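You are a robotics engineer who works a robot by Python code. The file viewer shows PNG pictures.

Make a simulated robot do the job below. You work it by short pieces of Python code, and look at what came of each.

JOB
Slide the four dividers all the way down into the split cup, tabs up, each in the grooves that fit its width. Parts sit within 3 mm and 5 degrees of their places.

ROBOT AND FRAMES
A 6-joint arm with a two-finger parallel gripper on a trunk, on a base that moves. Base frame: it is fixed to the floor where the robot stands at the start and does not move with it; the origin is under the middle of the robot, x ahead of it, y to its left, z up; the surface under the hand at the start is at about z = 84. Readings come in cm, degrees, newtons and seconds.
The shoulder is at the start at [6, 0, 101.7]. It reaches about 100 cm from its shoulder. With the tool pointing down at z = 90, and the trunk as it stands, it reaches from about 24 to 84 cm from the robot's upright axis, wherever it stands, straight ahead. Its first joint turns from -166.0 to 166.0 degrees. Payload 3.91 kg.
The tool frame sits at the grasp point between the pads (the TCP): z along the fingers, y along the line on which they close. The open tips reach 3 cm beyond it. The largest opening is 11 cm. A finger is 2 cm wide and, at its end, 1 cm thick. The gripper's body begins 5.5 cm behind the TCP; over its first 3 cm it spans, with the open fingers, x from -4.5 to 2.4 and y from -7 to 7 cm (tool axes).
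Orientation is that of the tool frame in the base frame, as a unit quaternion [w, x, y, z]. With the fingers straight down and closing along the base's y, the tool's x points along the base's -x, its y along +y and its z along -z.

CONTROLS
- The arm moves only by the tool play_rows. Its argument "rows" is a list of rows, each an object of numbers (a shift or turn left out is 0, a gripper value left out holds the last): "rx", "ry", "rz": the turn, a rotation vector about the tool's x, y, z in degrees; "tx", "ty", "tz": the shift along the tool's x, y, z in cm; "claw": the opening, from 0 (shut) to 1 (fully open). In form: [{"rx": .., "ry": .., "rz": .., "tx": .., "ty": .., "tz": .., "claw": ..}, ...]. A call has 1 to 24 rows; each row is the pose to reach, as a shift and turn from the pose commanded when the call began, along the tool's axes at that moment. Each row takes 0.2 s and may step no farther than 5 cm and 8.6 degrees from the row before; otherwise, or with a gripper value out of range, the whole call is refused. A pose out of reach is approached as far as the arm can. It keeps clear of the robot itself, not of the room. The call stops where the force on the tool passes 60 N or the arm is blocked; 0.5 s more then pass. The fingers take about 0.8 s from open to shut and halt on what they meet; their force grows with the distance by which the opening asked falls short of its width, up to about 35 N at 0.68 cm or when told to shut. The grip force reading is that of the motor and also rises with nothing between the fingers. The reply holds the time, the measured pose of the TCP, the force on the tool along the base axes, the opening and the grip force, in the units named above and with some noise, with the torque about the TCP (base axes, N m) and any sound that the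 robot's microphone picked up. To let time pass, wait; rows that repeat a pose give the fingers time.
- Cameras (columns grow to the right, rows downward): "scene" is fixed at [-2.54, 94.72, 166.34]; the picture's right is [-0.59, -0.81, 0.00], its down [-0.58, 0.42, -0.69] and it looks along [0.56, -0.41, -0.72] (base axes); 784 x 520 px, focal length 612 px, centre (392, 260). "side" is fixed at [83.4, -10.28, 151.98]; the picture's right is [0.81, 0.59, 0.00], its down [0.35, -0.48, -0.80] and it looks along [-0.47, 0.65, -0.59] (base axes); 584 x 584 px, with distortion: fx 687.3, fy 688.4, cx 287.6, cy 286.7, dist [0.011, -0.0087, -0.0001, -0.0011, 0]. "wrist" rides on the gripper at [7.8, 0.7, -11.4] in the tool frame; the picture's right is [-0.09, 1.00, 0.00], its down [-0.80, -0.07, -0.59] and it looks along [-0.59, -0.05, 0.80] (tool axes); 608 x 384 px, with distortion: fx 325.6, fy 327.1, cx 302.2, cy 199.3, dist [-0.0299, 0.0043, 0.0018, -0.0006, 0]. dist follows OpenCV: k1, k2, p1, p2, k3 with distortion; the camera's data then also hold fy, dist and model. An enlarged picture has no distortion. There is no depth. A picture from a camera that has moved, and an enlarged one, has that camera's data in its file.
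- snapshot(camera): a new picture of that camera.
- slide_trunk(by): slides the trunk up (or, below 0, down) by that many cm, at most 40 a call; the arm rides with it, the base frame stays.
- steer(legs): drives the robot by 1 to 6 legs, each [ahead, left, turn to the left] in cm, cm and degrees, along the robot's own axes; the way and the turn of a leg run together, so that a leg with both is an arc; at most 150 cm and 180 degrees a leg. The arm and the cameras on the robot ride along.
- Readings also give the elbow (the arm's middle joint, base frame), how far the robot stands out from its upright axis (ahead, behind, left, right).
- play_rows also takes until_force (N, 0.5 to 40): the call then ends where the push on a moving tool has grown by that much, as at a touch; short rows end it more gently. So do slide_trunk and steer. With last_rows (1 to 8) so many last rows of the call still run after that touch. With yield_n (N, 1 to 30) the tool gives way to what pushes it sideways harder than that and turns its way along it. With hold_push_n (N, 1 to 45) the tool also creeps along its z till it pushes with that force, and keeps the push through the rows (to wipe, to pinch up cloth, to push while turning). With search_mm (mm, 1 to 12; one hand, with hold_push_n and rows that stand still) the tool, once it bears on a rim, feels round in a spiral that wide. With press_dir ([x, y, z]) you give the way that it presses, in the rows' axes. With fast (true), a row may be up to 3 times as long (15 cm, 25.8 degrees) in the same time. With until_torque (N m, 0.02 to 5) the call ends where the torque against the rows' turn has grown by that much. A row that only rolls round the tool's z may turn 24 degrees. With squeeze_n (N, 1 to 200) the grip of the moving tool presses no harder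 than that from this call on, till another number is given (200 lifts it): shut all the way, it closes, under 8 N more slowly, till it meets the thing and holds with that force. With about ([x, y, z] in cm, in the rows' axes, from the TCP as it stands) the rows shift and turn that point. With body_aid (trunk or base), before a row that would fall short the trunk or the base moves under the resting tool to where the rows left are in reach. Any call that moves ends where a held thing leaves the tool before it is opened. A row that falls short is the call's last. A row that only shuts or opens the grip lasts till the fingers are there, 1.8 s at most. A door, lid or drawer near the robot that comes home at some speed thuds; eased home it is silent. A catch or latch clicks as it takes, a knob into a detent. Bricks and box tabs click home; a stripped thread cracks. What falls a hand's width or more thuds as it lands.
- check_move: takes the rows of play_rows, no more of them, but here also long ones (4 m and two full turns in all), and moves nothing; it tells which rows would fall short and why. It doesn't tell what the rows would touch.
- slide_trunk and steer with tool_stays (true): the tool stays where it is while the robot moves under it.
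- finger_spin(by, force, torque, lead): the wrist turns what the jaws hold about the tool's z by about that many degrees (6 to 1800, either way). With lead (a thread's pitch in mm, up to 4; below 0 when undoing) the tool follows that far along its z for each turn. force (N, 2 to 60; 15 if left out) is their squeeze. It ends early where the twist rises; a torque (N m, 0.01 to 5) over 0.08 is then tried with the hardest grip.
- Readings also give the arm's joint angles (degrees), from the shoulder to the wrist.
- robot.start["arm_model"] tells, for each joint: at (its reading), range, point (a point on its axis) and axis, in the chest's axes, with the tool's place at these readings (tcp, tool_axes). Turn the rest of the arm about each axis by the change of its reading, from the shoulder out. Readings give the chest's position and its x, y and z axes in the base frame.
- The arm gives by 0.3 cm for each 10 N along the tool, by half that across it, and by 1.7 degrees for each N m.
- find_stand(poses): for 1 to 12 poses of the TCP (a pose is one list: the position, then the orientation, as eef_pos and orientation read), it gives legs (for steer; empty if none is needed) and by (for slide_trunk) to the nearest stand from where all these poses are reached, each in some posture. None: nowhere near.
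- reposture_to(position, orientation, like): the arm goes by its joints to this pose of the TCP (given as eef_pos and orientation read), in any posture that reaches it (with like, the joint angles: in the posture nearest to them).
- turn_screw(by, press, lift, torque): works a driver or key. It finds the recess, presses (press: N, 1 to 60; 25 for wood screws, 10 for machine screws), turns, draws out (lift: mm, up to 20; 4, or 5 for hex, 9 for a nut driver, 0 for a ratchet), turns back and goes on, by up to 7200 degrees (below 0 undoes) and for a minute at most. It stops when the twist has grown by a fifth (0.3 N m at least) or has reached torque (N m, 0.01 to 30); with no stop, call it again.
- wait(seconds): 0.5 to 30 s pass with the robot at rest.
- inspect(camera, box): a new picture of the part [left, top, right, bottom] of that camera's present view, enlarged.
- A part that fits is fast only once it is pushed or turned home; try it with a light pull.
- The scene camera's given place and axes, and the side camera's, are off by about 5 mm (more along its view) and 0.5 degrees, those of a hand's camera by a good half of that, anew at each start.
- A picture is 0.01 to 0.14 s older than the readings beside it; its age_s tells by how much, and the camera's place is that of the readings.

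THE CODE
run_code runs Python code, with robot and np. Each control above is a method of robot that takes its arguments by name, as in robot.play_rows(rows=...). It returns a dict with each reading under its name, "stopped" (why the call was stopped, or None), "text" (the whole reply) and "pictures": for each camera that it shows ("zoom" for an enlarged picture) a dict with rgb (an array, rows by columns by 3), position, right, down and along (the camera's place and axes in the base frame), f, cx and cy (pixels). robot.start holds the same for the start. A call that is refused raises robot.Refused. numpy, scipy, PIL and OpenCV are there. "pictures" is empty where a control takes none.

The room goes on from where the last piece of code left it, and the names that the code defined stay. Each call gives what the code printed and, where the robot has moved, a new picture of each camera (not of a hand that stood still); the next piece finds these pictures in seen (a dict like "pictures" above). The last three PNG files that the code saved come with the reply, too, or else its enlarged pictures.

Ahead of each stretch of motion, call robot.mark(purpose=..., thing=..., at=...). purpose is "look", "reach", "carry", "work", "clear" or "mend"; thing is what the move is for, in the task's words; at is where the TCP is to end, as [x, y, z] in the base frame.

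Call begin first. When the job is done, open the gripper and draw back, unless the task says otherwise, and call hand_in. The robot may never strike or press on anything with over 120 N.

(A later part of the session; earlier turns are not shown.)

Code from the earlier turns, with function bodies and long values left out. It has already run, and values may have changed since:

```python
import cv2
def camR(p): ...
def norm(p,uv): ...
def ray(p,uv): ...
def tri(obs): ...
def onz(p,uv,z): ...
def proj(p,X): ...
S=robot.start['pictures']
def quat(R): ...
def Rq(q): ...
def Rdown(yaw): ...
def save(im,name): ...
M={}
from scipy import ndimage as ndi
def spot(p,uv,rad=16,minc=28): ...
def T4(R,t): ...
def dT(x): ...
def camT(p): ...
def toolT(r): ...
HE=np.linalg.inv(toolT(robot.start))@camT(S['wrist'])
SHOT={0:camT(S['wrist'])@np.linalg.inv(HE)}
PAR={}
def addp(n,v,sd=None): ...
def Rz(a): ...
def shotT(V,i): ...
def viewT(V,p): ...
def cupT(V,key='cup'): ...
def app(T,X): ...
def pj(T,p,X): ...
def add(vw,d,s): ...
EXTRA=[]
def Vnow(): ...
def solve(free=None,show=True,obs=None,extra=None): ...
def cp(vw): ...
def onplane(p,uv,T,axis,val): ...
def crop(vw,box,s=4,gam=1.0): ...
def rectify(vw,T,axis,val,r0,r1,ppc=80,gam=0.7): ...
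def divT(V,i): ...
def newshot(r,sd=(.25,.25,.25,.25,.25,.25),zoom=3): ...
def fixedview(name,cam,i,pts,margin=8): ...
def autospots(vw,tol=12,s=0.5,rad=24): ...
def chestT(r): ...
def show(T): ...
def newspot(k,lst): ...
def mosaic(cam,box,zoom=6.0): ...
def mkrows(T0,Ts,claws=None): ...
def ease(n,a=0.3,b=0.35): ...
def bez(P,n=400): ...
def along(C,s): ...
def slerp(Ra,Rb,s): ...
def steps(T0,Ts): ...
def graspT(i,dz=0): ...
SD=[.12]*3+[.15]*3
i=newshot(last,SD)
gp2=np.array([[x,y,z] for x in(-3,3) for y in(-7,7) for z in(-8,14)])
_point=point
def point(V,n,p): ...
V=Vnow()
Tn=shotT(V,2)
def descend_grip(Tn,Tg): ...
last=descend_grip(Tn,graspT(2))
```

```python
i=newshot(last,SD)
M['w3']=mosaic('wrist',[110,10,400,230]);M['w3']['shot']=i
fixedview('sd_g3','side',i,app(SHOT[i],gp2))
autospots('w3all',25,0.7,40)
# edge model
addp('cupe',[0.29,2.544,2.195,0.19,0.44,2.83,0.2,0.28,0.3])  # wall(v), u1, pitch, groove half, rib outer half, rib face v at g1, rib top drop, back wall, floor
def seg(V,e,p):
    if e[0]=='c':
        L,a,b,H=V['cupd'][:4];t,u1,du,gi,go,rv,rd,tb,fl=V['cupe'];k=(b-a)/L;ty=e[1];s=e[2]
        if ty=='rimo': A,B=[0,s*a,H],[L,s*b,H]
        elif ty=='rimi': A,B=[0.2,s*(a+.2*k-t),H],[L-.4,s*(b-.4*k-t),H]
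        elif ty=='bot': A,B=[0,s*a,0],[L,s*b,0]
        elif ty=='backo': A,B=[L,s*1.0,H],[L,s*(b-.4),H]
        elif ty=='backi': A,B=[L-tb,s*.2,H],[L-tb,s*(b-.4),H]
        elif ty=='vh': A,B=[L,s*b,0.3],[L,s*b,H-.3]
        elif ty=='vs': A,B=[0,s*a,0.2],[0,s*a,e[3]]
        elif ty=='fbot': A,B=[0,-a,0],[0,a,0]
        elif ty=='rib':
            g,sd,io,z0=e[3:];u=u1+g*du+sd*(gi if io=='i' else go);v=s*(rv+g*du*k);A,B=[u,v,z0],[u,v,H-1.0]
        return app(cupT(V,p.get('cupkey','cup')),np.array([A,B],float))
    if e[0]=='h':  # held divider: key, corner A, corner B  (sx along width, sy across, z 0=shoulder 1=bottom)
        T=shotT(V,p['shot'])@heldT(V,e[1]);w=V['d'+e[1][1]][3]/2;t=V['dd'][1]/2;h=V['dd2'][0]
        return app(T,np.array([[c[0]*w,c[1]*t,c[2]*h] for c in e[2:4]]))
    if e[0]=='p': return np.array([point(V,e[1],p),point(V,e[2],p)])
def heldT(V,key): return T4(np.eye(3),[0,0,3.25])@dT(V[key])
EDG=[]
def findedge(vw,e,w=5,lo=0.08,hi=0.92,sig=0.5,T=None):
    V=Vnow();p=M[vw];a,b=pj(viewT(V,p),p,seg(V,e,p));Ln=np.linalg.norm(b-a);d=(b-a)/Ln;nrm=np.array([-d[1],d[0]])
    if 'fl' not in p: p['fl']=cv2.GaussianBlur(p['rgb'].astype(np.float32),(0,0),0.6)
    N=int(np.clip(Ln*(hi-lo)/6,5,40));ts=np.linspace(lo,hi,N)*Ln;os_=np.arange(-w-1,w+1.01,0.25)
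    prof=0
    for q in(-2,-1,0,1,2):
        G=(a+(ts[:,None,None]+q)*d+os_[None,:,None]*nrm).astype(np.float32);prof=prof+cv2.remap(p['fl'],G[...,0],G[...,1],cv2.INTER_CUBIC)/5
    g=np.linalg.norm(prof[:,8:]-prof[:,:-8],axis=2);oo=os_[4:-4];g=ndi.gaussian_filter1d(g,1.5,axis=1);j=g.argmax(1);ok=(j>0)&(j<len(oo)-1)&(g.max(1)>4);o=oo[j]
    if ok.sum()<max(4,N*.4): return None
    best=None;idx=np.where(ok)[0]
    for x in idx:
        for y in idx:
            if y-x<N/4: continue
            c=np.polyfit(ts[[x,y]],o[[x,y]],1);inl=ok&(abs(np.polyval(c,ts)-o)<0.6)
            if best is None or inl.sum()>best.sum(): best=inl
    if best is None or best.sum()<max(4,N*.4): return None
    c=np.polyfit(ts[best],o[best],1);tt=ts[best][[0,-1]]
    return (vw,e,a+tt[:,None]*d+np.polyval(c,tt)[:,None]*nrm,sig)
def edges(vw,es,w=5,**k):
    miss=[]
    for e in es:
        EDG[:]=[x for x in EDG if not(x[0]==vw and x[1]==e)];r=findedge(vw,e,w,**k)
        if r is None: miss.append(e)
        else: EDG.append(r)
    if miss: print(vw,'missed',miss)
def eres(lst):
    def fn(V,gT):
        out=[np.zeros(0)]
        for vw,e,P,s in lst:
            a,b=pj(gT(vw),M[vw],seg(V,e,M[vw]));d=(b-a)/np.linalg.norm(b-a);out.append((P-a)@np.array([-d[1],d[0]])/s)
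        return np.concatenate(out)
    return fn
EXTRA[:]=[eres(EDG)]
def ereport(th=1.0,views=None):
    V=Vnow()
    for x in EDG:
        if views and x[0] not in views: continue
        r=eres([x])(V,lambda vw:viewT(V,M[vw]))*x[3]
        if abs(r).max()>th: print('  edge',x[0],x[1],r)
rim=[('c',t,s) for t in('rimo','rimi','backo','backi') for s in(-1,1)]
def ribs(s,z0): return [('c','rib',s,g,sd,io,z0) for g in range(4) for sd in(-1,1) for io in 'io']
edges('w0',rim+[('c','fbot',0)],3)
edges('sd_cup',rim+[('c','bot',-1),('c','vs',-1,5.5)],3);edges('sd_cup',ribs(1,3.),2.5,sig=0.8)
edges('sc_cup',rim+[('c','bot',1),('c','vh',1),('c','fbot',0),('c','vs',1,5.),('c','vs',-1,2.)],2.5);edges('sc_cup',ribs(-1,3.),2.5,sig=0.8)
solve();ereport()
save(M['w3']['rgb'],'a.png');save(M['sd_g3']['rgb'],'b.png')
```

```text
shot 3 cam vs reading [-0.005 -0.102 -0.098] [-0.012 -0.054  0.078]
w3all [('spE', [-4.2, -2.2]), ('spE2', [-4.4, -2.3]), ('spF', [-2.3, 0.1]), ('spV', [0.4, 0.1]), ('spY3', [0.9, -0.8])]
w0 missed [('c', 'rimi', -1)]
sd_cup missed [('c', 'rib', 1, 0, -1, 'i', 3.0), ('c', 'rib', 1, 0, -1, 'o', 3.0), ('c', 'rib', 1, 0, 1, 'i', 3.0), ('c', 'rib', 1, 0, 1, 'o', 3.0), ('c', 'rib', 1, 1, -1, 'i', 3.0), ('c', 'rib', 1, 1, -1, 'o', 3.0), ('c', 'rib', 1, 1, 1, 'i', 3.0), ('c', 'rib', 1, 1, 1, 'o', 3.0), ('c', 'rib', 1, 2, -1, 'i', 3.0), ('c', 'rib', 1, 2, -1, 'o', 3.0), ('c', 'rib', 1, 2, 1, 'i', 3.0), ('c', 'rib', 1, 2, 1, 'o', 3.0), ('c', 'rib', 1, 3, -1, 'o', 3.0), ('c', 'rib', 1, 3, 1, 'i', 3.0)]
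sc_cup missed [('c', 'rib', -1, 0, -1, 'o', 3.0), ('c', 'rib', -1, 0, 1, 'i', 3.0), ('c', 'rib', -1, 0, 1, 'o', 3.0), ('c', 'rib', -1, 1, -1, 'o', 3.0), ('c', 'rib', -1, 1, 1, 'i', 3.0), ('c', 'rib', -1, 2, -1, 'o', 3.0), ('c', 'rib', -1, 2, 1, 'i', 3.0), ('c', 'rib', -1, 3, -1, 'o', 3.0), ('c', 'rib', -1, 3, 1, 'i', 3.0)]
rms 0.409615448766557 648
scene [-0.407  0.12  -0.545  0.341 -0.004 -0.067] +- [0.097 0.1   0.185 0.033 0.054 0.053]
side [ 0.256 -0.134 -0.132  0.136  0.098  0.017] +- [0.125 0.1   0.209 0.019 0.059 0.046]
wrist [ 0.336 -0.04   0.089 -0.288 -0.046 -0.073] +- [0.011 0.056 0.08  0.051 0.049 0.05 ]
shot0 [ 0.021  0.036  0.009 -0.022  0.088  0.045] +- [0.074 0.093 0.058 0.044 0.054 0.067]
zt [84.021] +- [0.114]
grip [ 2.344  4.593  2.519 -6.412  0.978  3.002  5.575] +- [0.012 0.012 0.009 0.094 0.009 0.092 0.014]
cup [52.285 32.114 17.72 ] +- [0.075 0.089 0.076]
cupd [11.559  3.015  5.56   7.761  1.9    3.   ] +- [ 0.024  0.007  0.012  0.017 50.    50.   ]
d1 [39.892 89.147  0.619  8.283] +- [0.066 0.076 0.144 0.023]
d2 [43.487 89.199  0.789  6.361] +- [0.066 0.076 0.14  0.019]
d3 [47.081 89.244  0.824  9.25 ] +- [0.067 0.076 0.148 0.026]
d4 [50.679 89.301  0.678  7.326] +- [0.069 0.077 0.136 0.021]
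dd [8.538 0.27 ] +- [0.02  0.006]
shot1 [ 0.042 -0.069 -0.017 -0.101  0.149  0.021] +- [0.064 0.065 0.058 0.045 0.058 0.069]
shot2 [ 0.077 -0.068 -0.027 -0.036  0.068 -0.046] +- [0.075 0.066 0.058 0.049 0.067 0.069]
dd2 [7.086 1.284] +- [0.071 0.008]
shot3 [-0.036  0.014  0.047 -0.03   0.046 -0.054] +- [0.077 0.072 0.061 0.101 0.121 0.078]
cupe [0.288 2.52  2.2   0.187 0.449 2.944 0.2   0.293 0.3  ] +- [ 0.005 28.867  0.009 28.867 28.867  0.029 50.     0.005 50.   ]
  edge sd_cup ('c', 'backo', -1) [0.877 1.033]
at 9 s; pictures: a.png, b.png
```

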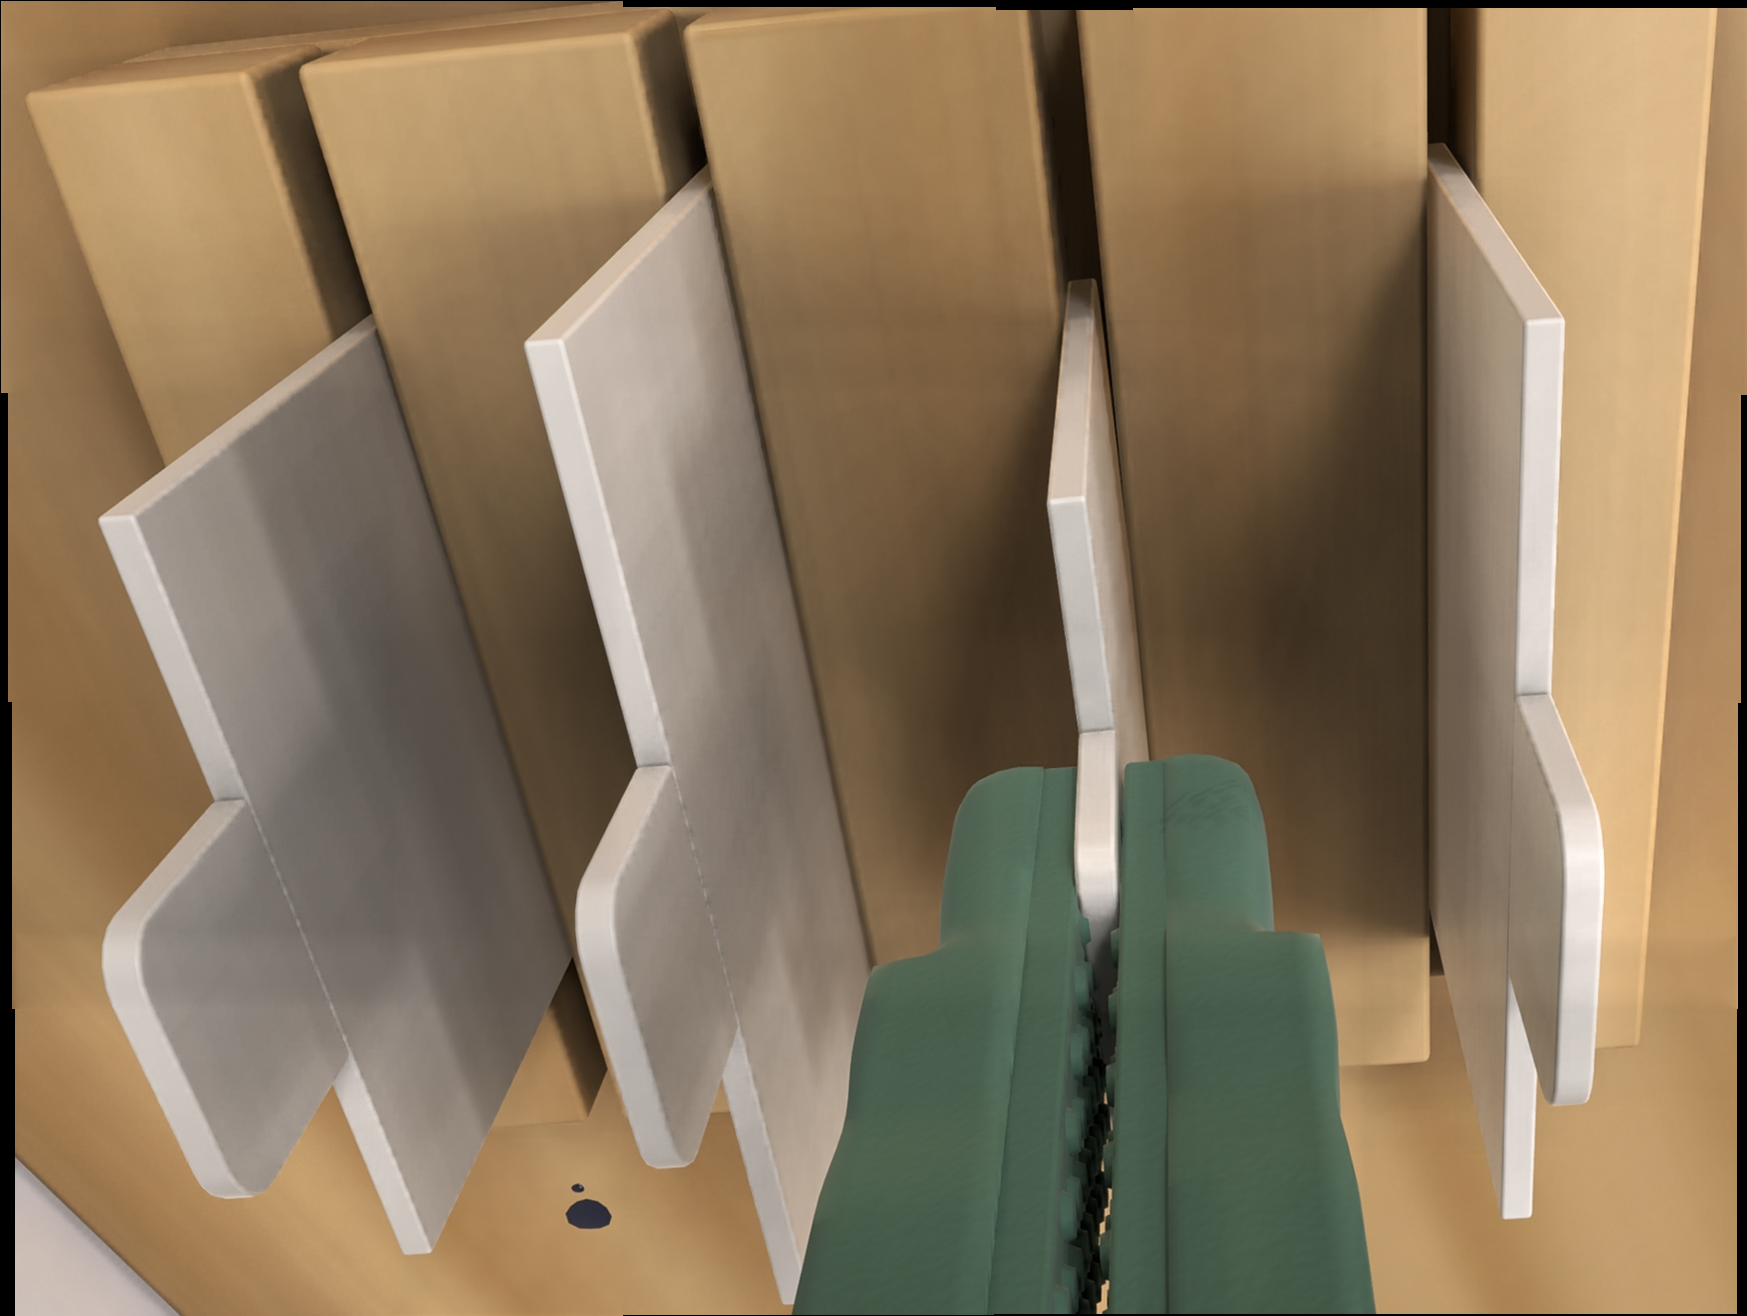

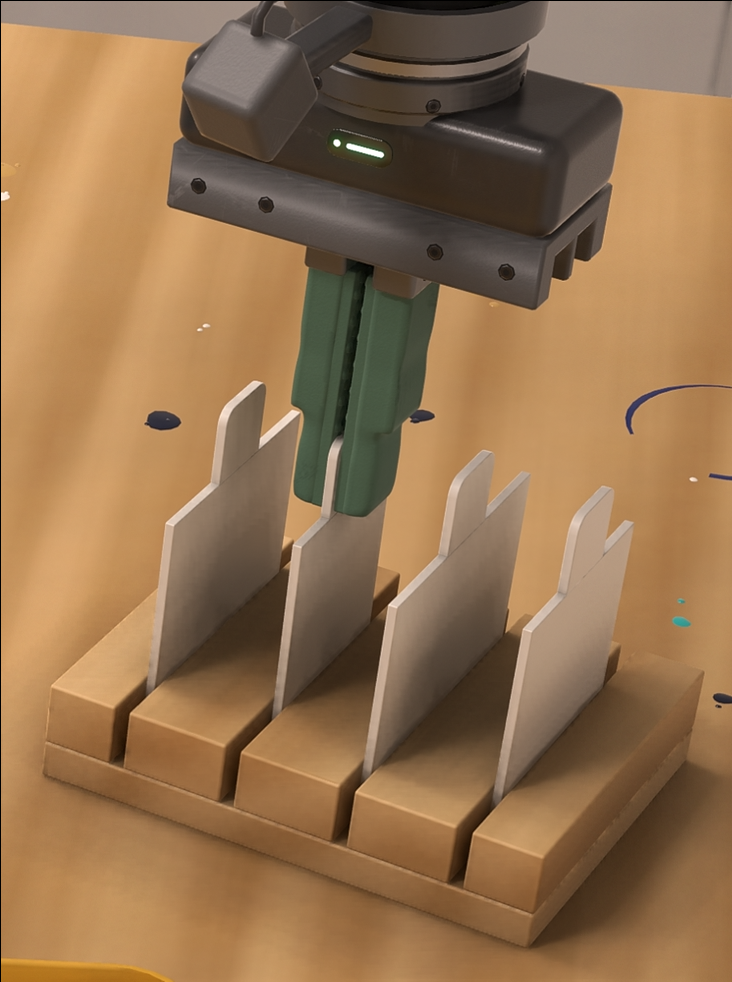

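```python
add('w3',{('div',4,1,-1):(99,519),('div',4,-1,-1):(135,517),('div',4,1,1):(404,1254),('div',4,-1,1):(432,1253),('div',3,1,-1):(525,344),('div',3,-1,-1):(563,342),
('div',1,1,-1):(1525,322),('div',1,-1,-1):(1564,320),('div',1,1,1):(1502,1219),('div',1,-1,1):(1531,1217),
('divt',4,1,-1):(216,801),('divt',4,-1,-1):(246,800),('divt',3,1,-1):(638,767),('divt',3,-1,-1):(670,765),('divt',1,1,-1):(1516,696),('divt',1,-1,-1):(1551,694),('divb',1,-1,-1):(1447,143)},1.5)
add('sd_g3',{('screw',1,1):(198,186),('screw',1,2):(266,205),('screw',1,-2):(435,252),('screw',1,-1):(507,272)},1.0)
PAR['cupe'][2][:]=[.05,.05,.02,.02,.02,.2,.1,.05,.05]
_point2=point
def point(V,n,p):
    if not isinstance(n,str) and n[0]=='held':
        return seg(V,('h',n[1],n[2],n[2]),p)[0]
    return _point2(V,n,p)
HSD=[.1,.05,.1,.3,.3,.3]
addp('h2',[0]*6,HSD)
solve(show=False);V=Vnow();Tn=shotT(V,3);print(show(np.linalg.inv(Tn)@graspT(2)),V['cup'],V['cupe'],V['dd2'])
HP=7.35
def slotT(g,zb,key='cup'):
    V=Vnow();e=V['cupe'];return cupT(V,key)@T4(Rdown(90),[e[1]+g*e[2],0,zb+HP])
def carry(Tn,Tg,n=24):
    p0,p1=Tn[:3,3],Tg[:3,3];pa=p0+[0,0,3.5]
    C=np.r_[bez([p0,pa],20)[:-1],bez([pa,np.r_[p0[:2],106.],np.r_[p0[:2]*.85+p1[:2]*.15,106.5],np.r_[p1[:2],107.],p1])]
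    s=ease(n,0.4,0.4);q=np.clip((s-0.2)/0.7,0,1);q=q*q*(3-2*q)
    Ts=[T4(R,p) for R,p in zip(slerp(Tn[:3,:3],Tg[:3,:3],q),along(C,s))];return Ts,mkrows(Tn,Ts)
Tg=slotT(0,V['cupd'][3]+0.9)@np.linalg.inv(heldT(V,'h2'))
Ts,rows=carry(Tn,Tg);print(np.array([T[:3,3] for T in Ts]),steps(Tn,Ts));print(robot.check_move(rows=rows)['text'])
```

```text
[-0.101 -0.113 -0.024 -0.016 -0.22  -0.073] [52.28  32.117 17.718] [0.288 2.53  2.199 0.194 0.441 2.946 0.2   0.293 0.3  ] [7.073 1.285]
[[ 43.372  89.096  96.101]
 [ 43.372  89.096  97.014]
 [ 43.372  89.096  98.509]
 [ 43.4    88.957 100.533]
 [ 43.676  87.584 102.571]
 [ 44.197  85.    103.851]
 [ 44.826  81.876 104.631]
 [ 45.516  78.445 105.145]
 [ 46.243  74.838 105.495]
 [ 46.983  71.162 105.729]
 [ 47.725  67.478 105.878]
 [ 48.467  63.792 105.963]
 [ 49.209  60.105 105.995]
 [ 49.952  56.417 105.977]
 [ 50.693  52.734 105.911]
 [ 51.422  49.113 105.797]
 [ 52.12   45.649 105.633]
 [ 52.767  42.436 105.419]
 [ 53.345  39.563 105.155]
 [ 53.839  37.109 104.84 ]
 [ 54.234  35.147 104.473]
 [ 54.517  33.744 104.048]
 [ 54.668  32.994 103.566]
 [ 54.689  32.887 103.285]] (array([0.307, 0.913, 1.494, 2.029, 2.473, 2.929, 3.282, 3.537, 3.696, 3.757, 3.761, 3.761, 3.761, 3.761, 3.758, 3.696, 3.537, 3.284, 2.943, 2.523, 2.035,
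       1.493, 0.904, 0.301]), array([0.   , 0.   , 0.   , 0.   , 0.   , 0.   , 0.012, 0.414, 0.982, 1.457, 1.802, 2.025, 2.127, 2.109, 1.969, 1.685, 1.273, 0.796, 0.329, 0.019, 0.   ,
       0.   , 0.   , 0.   ]))
every row is in reach
at 9 s; pictures: scene, wrist, side
```

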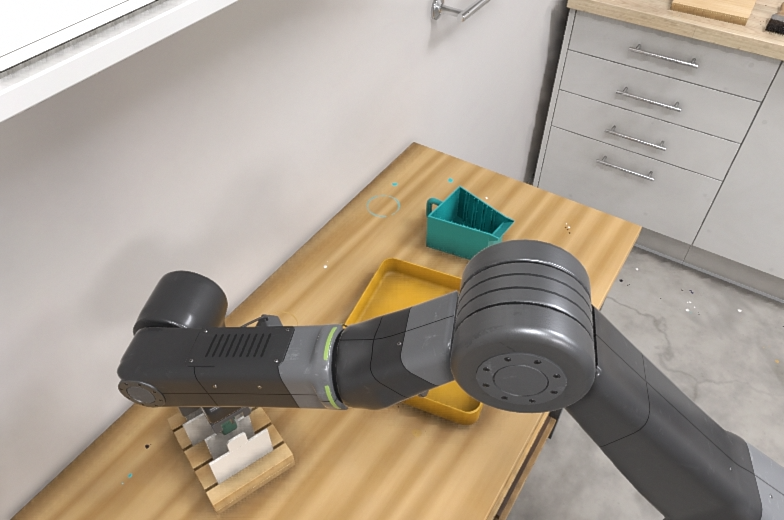

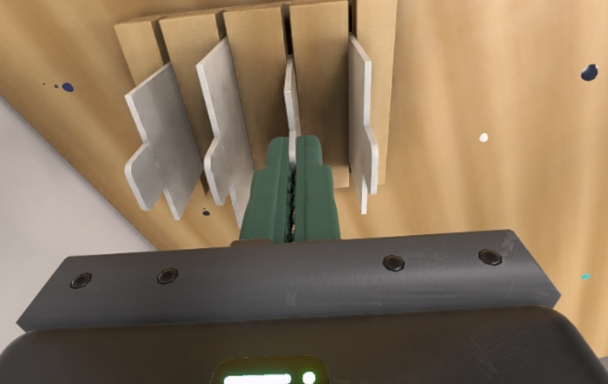

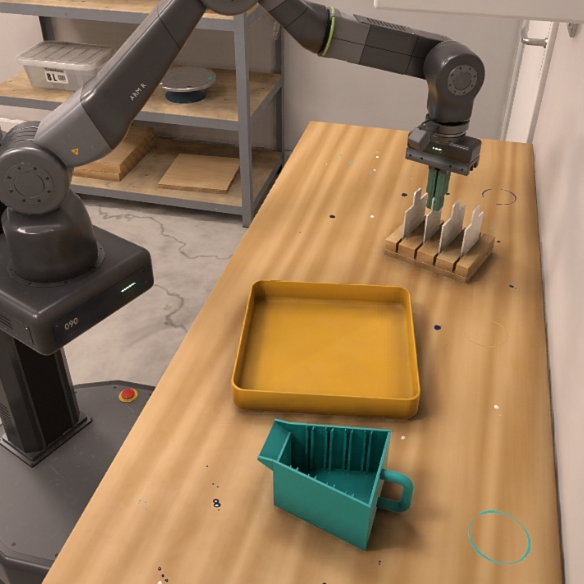

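```python
def at(T): return [round(float(a),1) for a in T[:3,3]]
robot.mark(purpose='carry',thing='narrowest divider',at=at(slotT(0,0.3)@np.linalg.inv(heldT(V,'h2'))))
last=robot.play_rows(rows=rows);print(last['text'],Tg[:3,3])
```

```text
time_s: 14.5
eef_pos: [54.83, 32.68, 103.24]
orientation: [-0.001, 0.809, -0.588, 0.0]
force: [-0.4, -0.4, -0.1]
wrist_torque: [-0.05, -0.02, -0.01]
opening: 0.19
gripper_force: 34.5
joint angles: [7.4, 50.1, 0.0, 46.7, 0.1, 83.1, -115.6]
elbow: [20.32, 43.54, 132.85]
joints allow a turn about the tool's z of: [280.0, -50.0]
trunk travel left (down, up): [-43.2, 10.8]
robot x, y, heading: [-14.56, 47.79, -0.2]
stands out: [75.8, 28.0, 28.0, 28.0]
chest position: [-14.64, 47.72, 101.66]
chest axes: [[1.0, -0.003, -0.0018], [0.003, 1.0, 0.0004], [0.0018, -0.0004, 1.0]] [ 54.689  32.887 103.285]
at 14 s; pictures: scene, wrist, side
```

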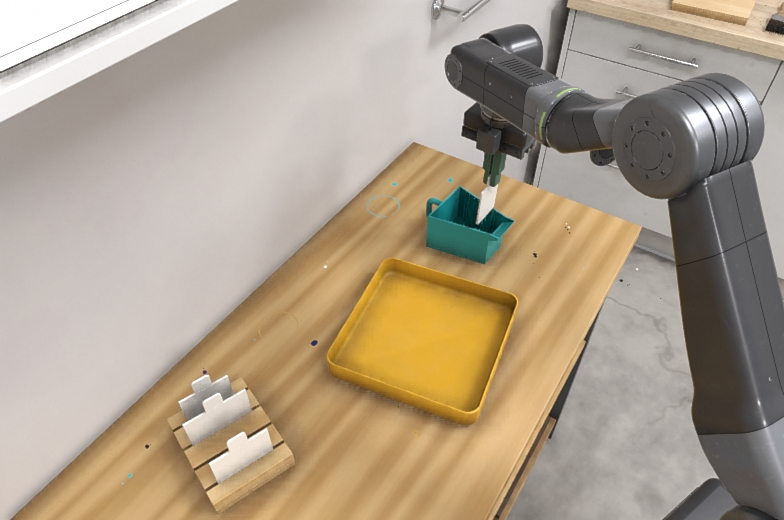

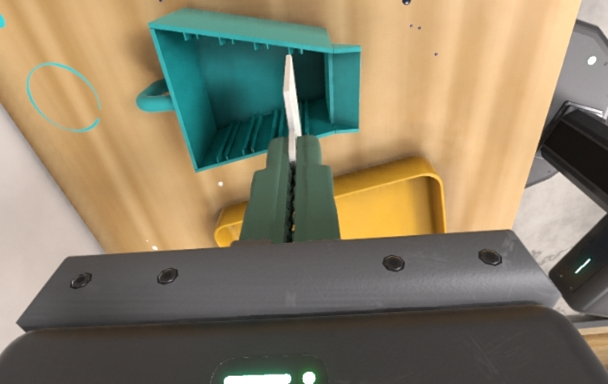

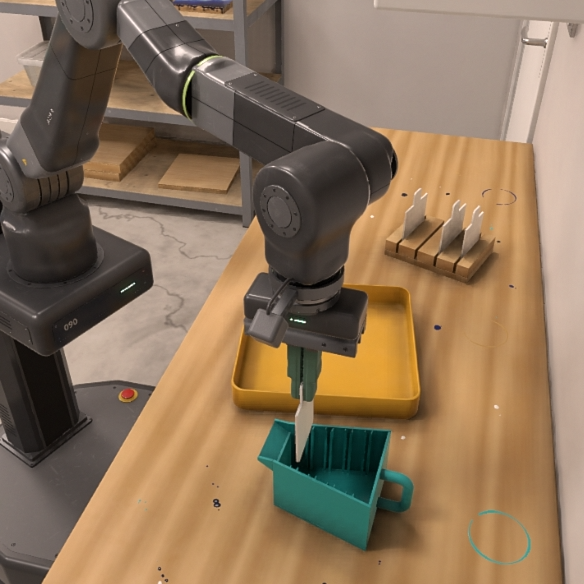

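```python
def cupshot(r):
    i=newshot(r,SD);V=Vnow();L,a,b,H=V['cupd'][:4]
    cpts=app(cupT(V,CK),np.array([[u,s*w,z] for u,w in((0,a),(L,b)) for s in(-1,1) for z in(0,H)]))
    hp=app(SHOT[i],np.array([[x,y,z] for x in(-3,3) for y in(-5,5) for z in(-7,10)]))
    uv=pj(SHOT[i]@HE,S['wrist'],cpts)
    M['w%d'%i]=mosaic('wrist',[max(0,uv[:,0].min()-8),0,min(608,uv[:,0].max()+10),min(230,uv[:,1].max()+8)]);M['w%d'%i]['shot']=i
    fixedview('sd%d'%i,'side',i,np.r_[cpts,hp],5);fixedview('sc%d'%i,'scene',i,np.r_[cpts,hp],5)
    for v in('w%d','sd%d','sc%d'): M[v%i]['cupkey']=CK
    return i
CK='cup'
i=cupshot(last);autospots('w%dall'%i,14,0.7,24)
save(M['w4']['rgb'],'a.png');save(M['sd4']['rgb'],'b.png');save(M['sc4']['rgb'],'c.png')
```

```text
shot 4 cam vs reading [-0.14  -0.116 -0.09 ] [ 0.021 -0.198  0.025]
w4all [('spA', [-4.1, 3.1]), ('spB', [-4.3, 3.2]), ('spH', [-5.0, 3.3]), ('spI', [-5.2, 3.6]), ('spJ', [-5.2, 3.6]), ('spS', [-4.2, 3.1])]
at 14 s; pictures: a.png, b.png, c.png
```

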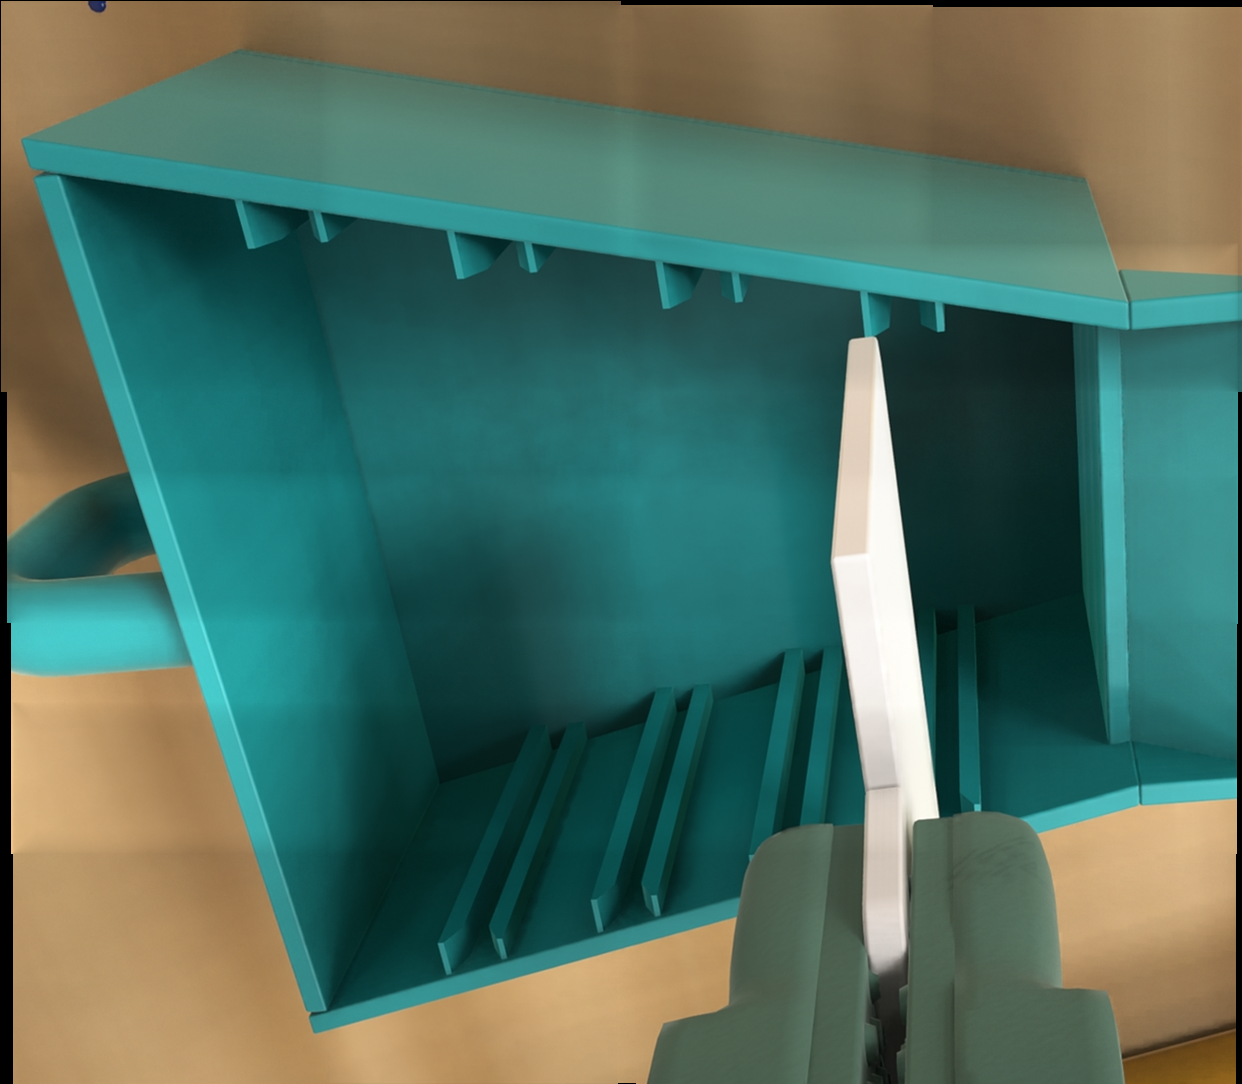

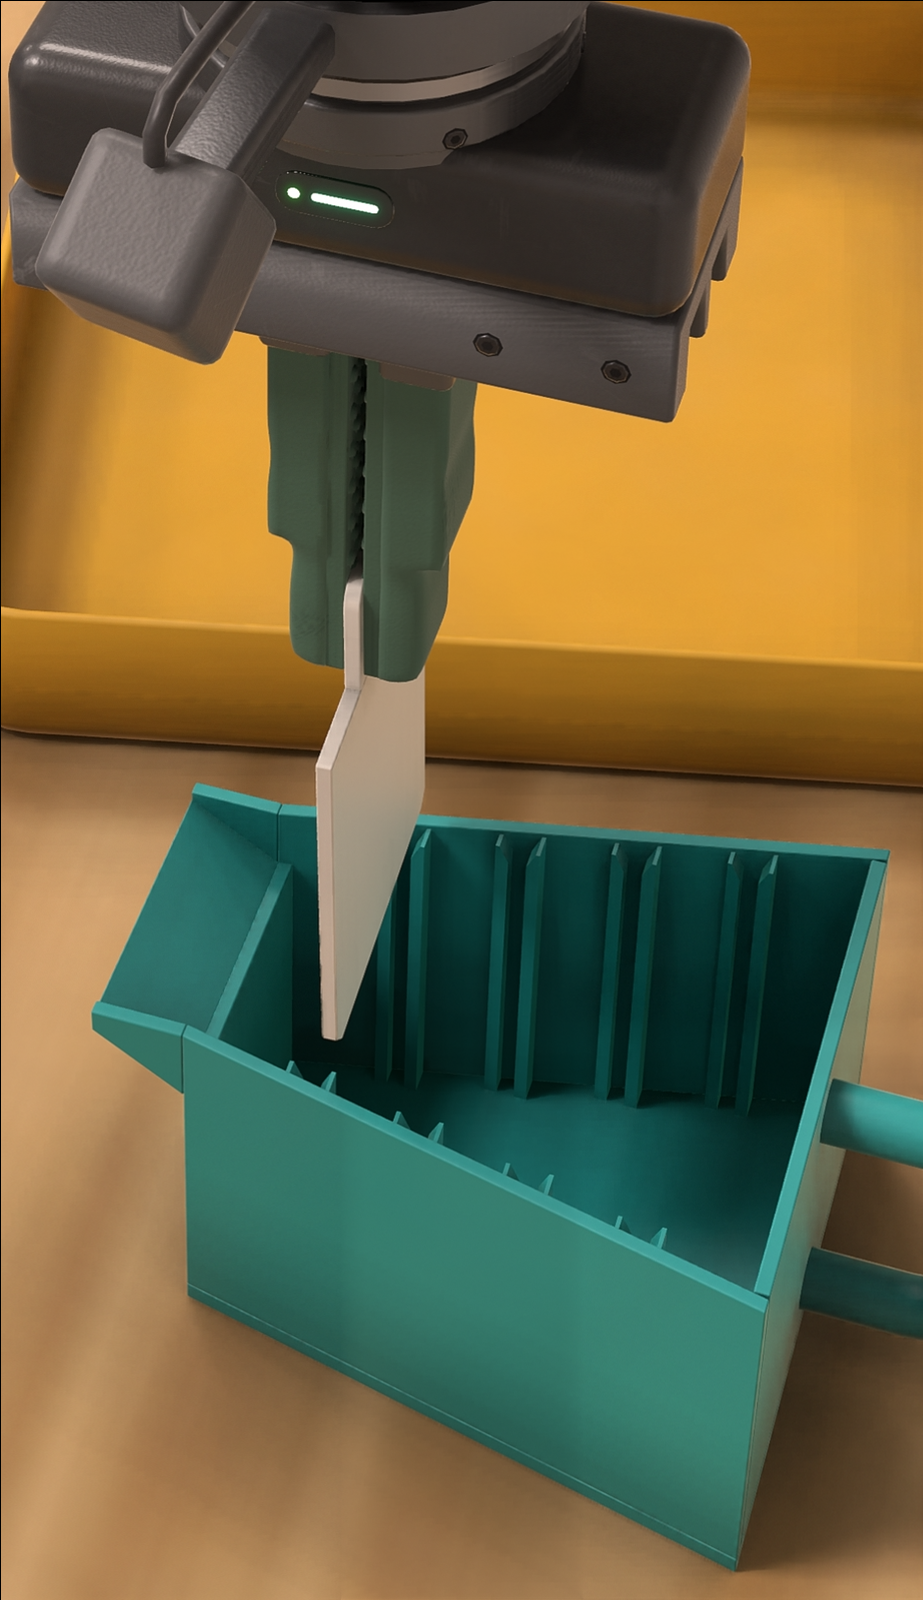

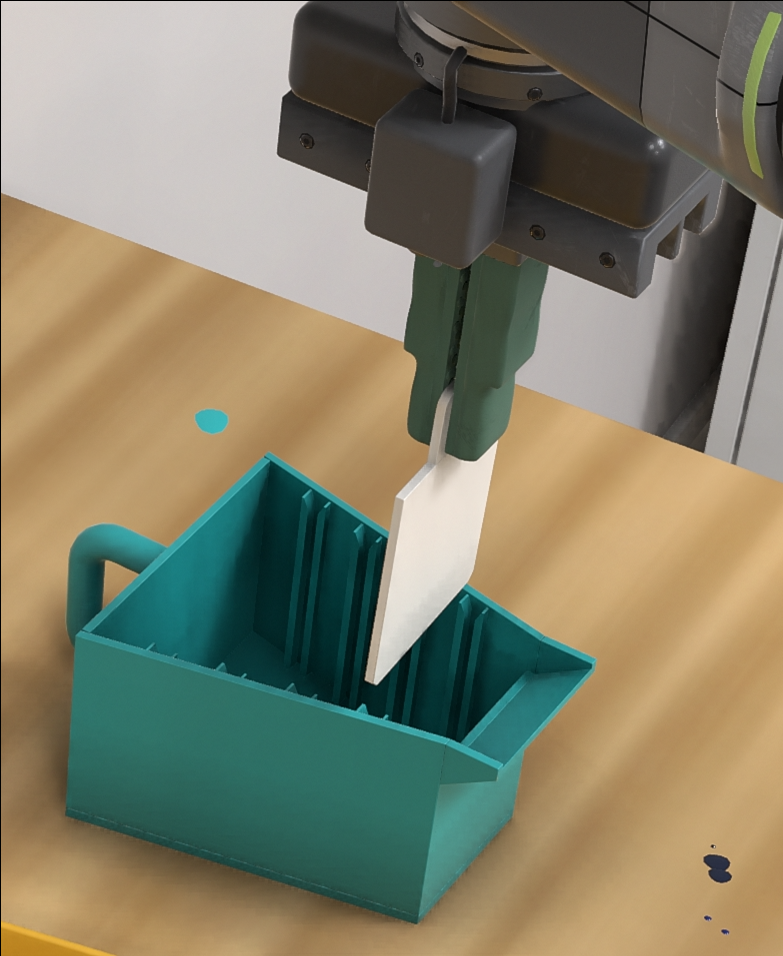

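```python
addp('hb',[7.4],[.3])
_seg=seg
def seg(V,e,p):
    if e[0]=='h':
        T=shotT(V,p['shot'])@heldT(V,e[1]);w=V['d'+e[1][1]][3]/2;t=V['dd'][1]/2;h={0:0,1:V['dd2'][0],2:V['hb'][0]}
        return app(T,np.array([[c[0]*w,c[1]*t,h.get(c[2],c[2]*h[1])] for c in e[2:4]]))
    return _seg(V,e,p)
_point3=point
def point(V,n,p):
    if not isinstance(n,str) and n[0]=='ribtip':
        L,a,b,H=V['cupd'][:4];t,u1,du,gi,go,rv,rd,tb,fl=V['cupe'];k=(b-a)/L;s,g,sd=n[1:]
        return app(cupT(V,p.get('cupkey','cup')),[u1+g*du+sd*(go-0.035),s*(rv+g*du*k),H-rd])
    return _point3(V,n,p)
add('w4',{('cup','h',-1,1):(21,139),('cup','h',1,1):(315,1034),('cup','s',-1,1):(1127,302),('cup','s',1,1):(1141,805),('cup','s',-1,0):(1086,178),('cup','h',-1,0):(241,49),
('held','h2',(1,-1,1)):(849,340),('held','h2',(1,1,1)):(877,337),('held','h2',(1,-1,0)):(831,558),('held','h2',(1,1,0)):(868,555),
('ribtip',-1,0,-1):(941,331),('ribtip',-1,1,1):(667,308),('ribtip',-1,1,-1):(739,302),('ribtip',-1,2,1):(460,279),('ribtip',-1,2,-1):(534,272),('ribtip',-1,3,1):(252,248),('ribtip',-1,3,-1):(325,242)},1.2)
add('sd4',{('screw',1,-2):(487,344),('screw',1,-1):(615,372),('held','h2',(1,1,0)):(316,767),('held','h2',(1,-1,0)):(331,769)},1.2)
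add('sc4',{('screw',-1,-1):(306,141),('screw',-1,2):(538,233),('screw',-1,1):(607,260),('held','h2',(-1,-1,0)):(396,497),('held','h2',(-1,1,0)):(404,500)},1.2)
add('sd_cup',{('ribtip',1,g,sd):(310+(x+.5)/3-.5,105+(y+.5)/3-.5) for (g,sd),(x,y) in {(0,-1):(75,93),(0,1):(196,121),(1,-1):(422,119),(1,1):(541,147),(2,-1):(768,145),(2,1):(890,173),(3,-1):(1116,171),(3,1):(1239,199)}.items()},1.0)
add('sc_cup',{('ribtip',-1,g,sd):(450+(x+.5)/4-.5,410+(y+.5)/4-.5) for (g,sd),(x,y) in {(3,1):(129,111),(3,-1):(217,152),(2,1):(334,249),(2,-1):(422,291),(1,1):(543,389),(1,-1):(633,431),(0,1):(756,532),(0,-1):(848,575)}.items()},1.0)
solve(show=False)
def hedges(i,k,w=3):
    E=lambda *L:[('h',k,a,b) for a,b in L]
    edges('sd%d'%i,E(((1,1,0),(1,1,1)),((-1,-1,.5),(-1,-1,1)),((.9,-1,2),(-.9,-1,2)),((1,1,0),(.45,1,0))),w)
    edges('sc%d'%i,E(((-1,-1,0),(-1,-1,1)),((1,1,.35),(1,1,1)),((.9,1,2),(-.9,1,2)),((-1,-1,0),(-.45,-1,0))),w)
    edges('w%d'%i,E(((1,-1,0),(1,-1,1)),((1,-1,0),(.45,-1,0)),((.9,1,2),(-.4,1,2))),w)
    edges('w%d'%i,E(((1,-1,1),(1,1,1)),((1,-1,0),(1,1,0))),w,lo=.25,hi=.75,sig=1.0)
hedges(4,'h2');edges('w4',rim+[('c','bot',-1),('c','vh',-1),('c','vs',-1,5.5)],3)
solve();ereport()
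def offs(i,k,g,key='cup'):
    V=Vnow();D=np.linalg.inv(cupT(V,key))@shotT(V,i)@heldT(V,k);w=V['d'+k[1]][3]/2;ug=V['cupe'][1]+g*V['cupe'][2];hb=V['hb'][0]
    c=app(D,np.array([[w,0,hb],[-w,0,hb],[0,0,hb],[0,0,0]]))-[ug,0,0]
    L,a,b,H=V['cupd'][:4];print('bottom corners, middle, shoulder (u,v,z):\n',c,'\n inner half width',a+(ug-.135)*(b-a)/L-V['cupe'][0],'half w',w,'rim',H,'rot',show(np.linalg.inv(T4(Rdown(90),[0,0,0]))@D)[3:])
offs(4,'h2',0)
save(crop('sc4',(340,530,520,710),5),'a.png');save(crop('sd4',(270,980,400,1110),6),'b.png')
```

```text
rms 0.564213685238434 847
scene [-0.431  0.127 -0.523  0.341 -0.    -0.065] +- [0.09  0.086 0.166 0.031 0.048 0.049]
side [ 0.285 -0.108 -0.108  0.148  0.092  0.03 ] +- [0.108 0.081 0.174 0.017 0.054 0.042]
wrist [ 0.34  -0.06   0.11  -0.283 -0.052 -0.047] +- [0.01  0.042 0.062 0.046 0.045 0.046]
shot0 [ 0.005  0.051 -0.007 -0.012  0.084  0.034] +- [0.064 0.075 0.053 0.042 0.05  0.061]
zt [84.012] +- [0.092]
grip [ 2.345  4.593  2.52  -6.383  0.978  3.032  5.576] +- [0.009 0.01  0.008 0.071 0.009 0.07  0.013]
cup [52.294 32.13  17.698] +- [0.064 0.072 0.069]
cupd [11.559  3.014  5.557  7.76   1.9    3.   ] +- [ 0.02   0.006  0.01   0.015 50.    50.   ]
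d1 [39.899 89.16   0.746  8.292] +- [0.063 0.073 0.1   0.019]
d2 [43.499 89.208  0.786  6.365] +- [0.063 0.073 0.134 0.016]
d3 [47.097 89.255  0.764  9.245] +- [0.064 0.074 0.132 0.023]
d4 [50.693 89.31   0.684  7.326] +- [0.064 0.074 0.106 0.017]
dd [8.543 0.283] +- [0.018 0.003]
shot1 [ 0.023 -0.057 -0.035 -0.086  0.146 -0.001] +- [0.061 0.063 0.054 0.043 0.055 0.063]
shot2 [ 0.063 -0.085 -0.048 -0.031  0.06  -0.064] +- [0.073 0.063 0.053 0.046 0.06  0.063]
dd2 [7.064 1.285] +- [0.047 0.006]
shot3 [-0.042 -0.019  0.037 -0.056  0.019 -0.085] +- [0.073 0.063 0.055 0.047 0.064 0.064]
cupe [0.287 2.483 2.2   0.171 0.444 2.865 0.084 0.29  0.3  ] +- [0.003 0.009 0.005 0.009 0.004 0.007 0.009 0.003 0.05 ]
h2 [-0.092 -0.03  -0.035  1.147 -0.213 -1.647] +- [0.011 0.007 0.07  0.049 0.091 0.078]
shot4 [ 0.022  0.115  0.068 -0.039  0.075 -0.031] +- [0.073 0.063 0.053 0.042 0.048 0.062]
hb [7.397] +- [0.03]
  edge sd_cup ('c', 'backo', -1) [0.915 1.003]
  edge sd_cup ('c', 'rib', 1, 3, -1, 'i', 3.0) [1.118 1.273]
  edge sd_cup ('c', 'rib', 1, 3, 1, 'o', 3.0) [2.727 2.824]
bottom corners, middle, shoulder (u,v,z):
 [[ 0.4   -3.151  8.619]
 [ 0.185  3.21   8.662]
 [ 0.292  0.029  8.641]
 [ 0.135 -0.026 16.036]] 
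 inner half width 3.2437904782388913 half w 3.18249535930515 rim 7.75960911123348 rot [ 1.224 -0.406 -1.933]
at 14 s; pictures: a.png, b.png
```

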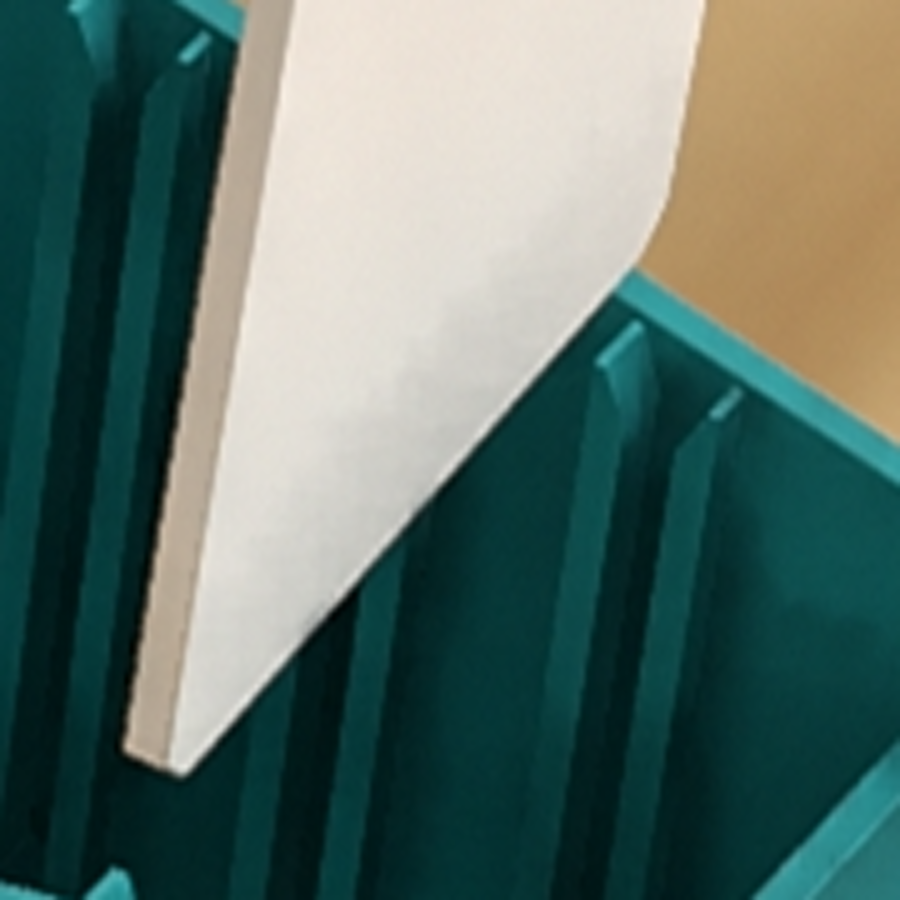

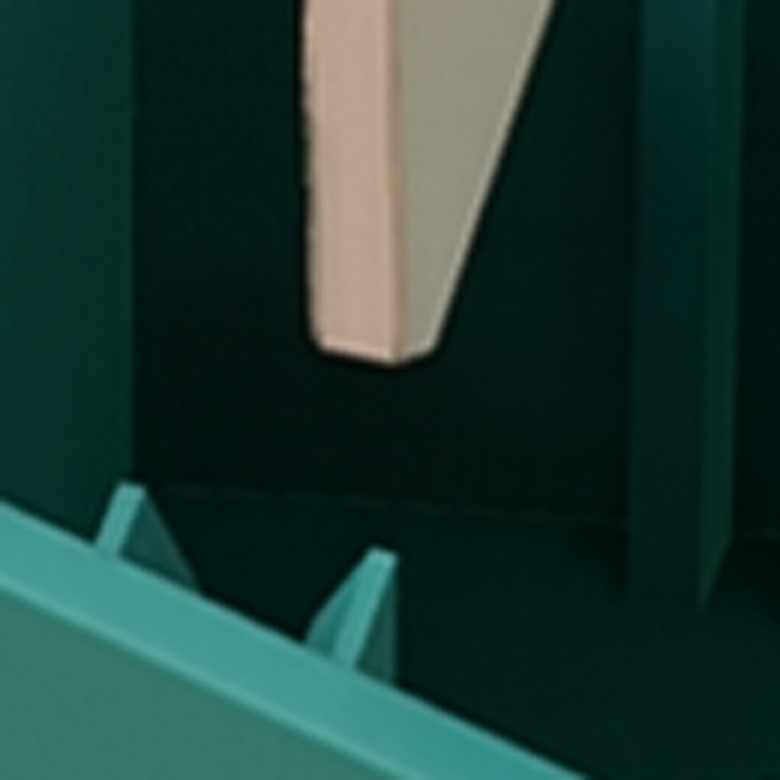

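```python
HSD=[.15,.05,.12,2,1,2];PAR['h2'][2][:]=HSD
EDG[:]=[x for x in EDG if not(x[0]=='sd_cup' and x[1][1]=='rib')]
solve(show=False);offs(4,'h2',0);V=Vnow();HP=V['hb'][0];print(V['h2'],V['cupe'])
def insert(i,k,g,key='cup',zend=0.08,force=6):
    V=Vnow();Tn=shotT(V,i);Hh=heldT(V,k);Dn=Tn@Hh@T4(np.eye(3),[0,0,HP]);Dg=slotT(g,zend,key)@T4(np.eye(3),[0,0,HP])
    back=np.linalg.inv(Hh@T4(np.eye(3),[0,0,HP]));tot=Dn[2,3]-Dg[2,3]
    head=[.08,.14,.2,.28,.36];tail=[.38,.28,.2,.14,.1];m=int(np.ceil((tot-sum(head)-sum(tail))/.5))
    dz=np.cumsum(head+[(tot-sum(head)-sum(tail))/m]*m+tail);a=np.r_[[.35,.75],np.ones(len(dz)-2)]
    Ts=[T4(R,np.r_[Dn[:2,3]+(Dg[:2,3]-Dn[:2,3])*q,Dn[2,3]-z])@back for R,q,z in zip(slerp(Dn[:3,:3],Dg[:3,:3],a),a,dz)]
    print(len(Ts),'rows; end',Ts[-1][:3,3])
    return robot.play_rows(rows=mkrows(Tn,Ts),until_force=force)
last=insert(4,'h2',0);print(last['text'])
```

```text
bottom corners, middle, shoulder (u,v,z):
 [[ 0.395 -3.147  8.619]
 [ 0.179  3.216  8.664]
 [ 0.287  0.034  8.641]
 [ 0.127 -0.023 16.042]] 
 inner half width 3.24491934206045 half w 3.183351829314547 rim 7.762478263712143 rot [ 1.243 -0.425 -1.944]
[-0.094 -0.03  -0.042  1.166 -0.241 -1.682] [0.287 2.488 2.194 0.184 0.442 2.865 0.081 0.289 0.3  ]
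23 rows; end [54.728 32.819 94.703]
time_s: 19.3
eef_pos: [54.85, 32.75, 94.91]
orientation: [0.008, 0.798, -0.602, -0.003]
force: [-0.5, -0.7, 4.4]
wrist_torque: [-0.01, 0.14, -0.01]
opening: 0.19
gripper_force: 35.0
joint angles: [7.1, 54.6, 0.0, 52.3, -0.7, 73.8, -113.1]
elbow: [22.9, 43.68, 130.88]
joints allow a turn about the tool's z of: [280.0, -60.0]
trunk travel left (down, up): [-43.2, 10.8]
robot x, y, heading: [-14.56, 47.79, -0.2]
stands out: [76.0, 28.0, 28.0, 28.0]
chest position: [-14.67, 47.72, 101.67]
chest axes: [[1.0, -0.003, -0.0015], [0.003, 1.0, 0.0003], [0.0015, -0.0003, 1.0]]
at 19 s; pictures: scene, wrist, side
```

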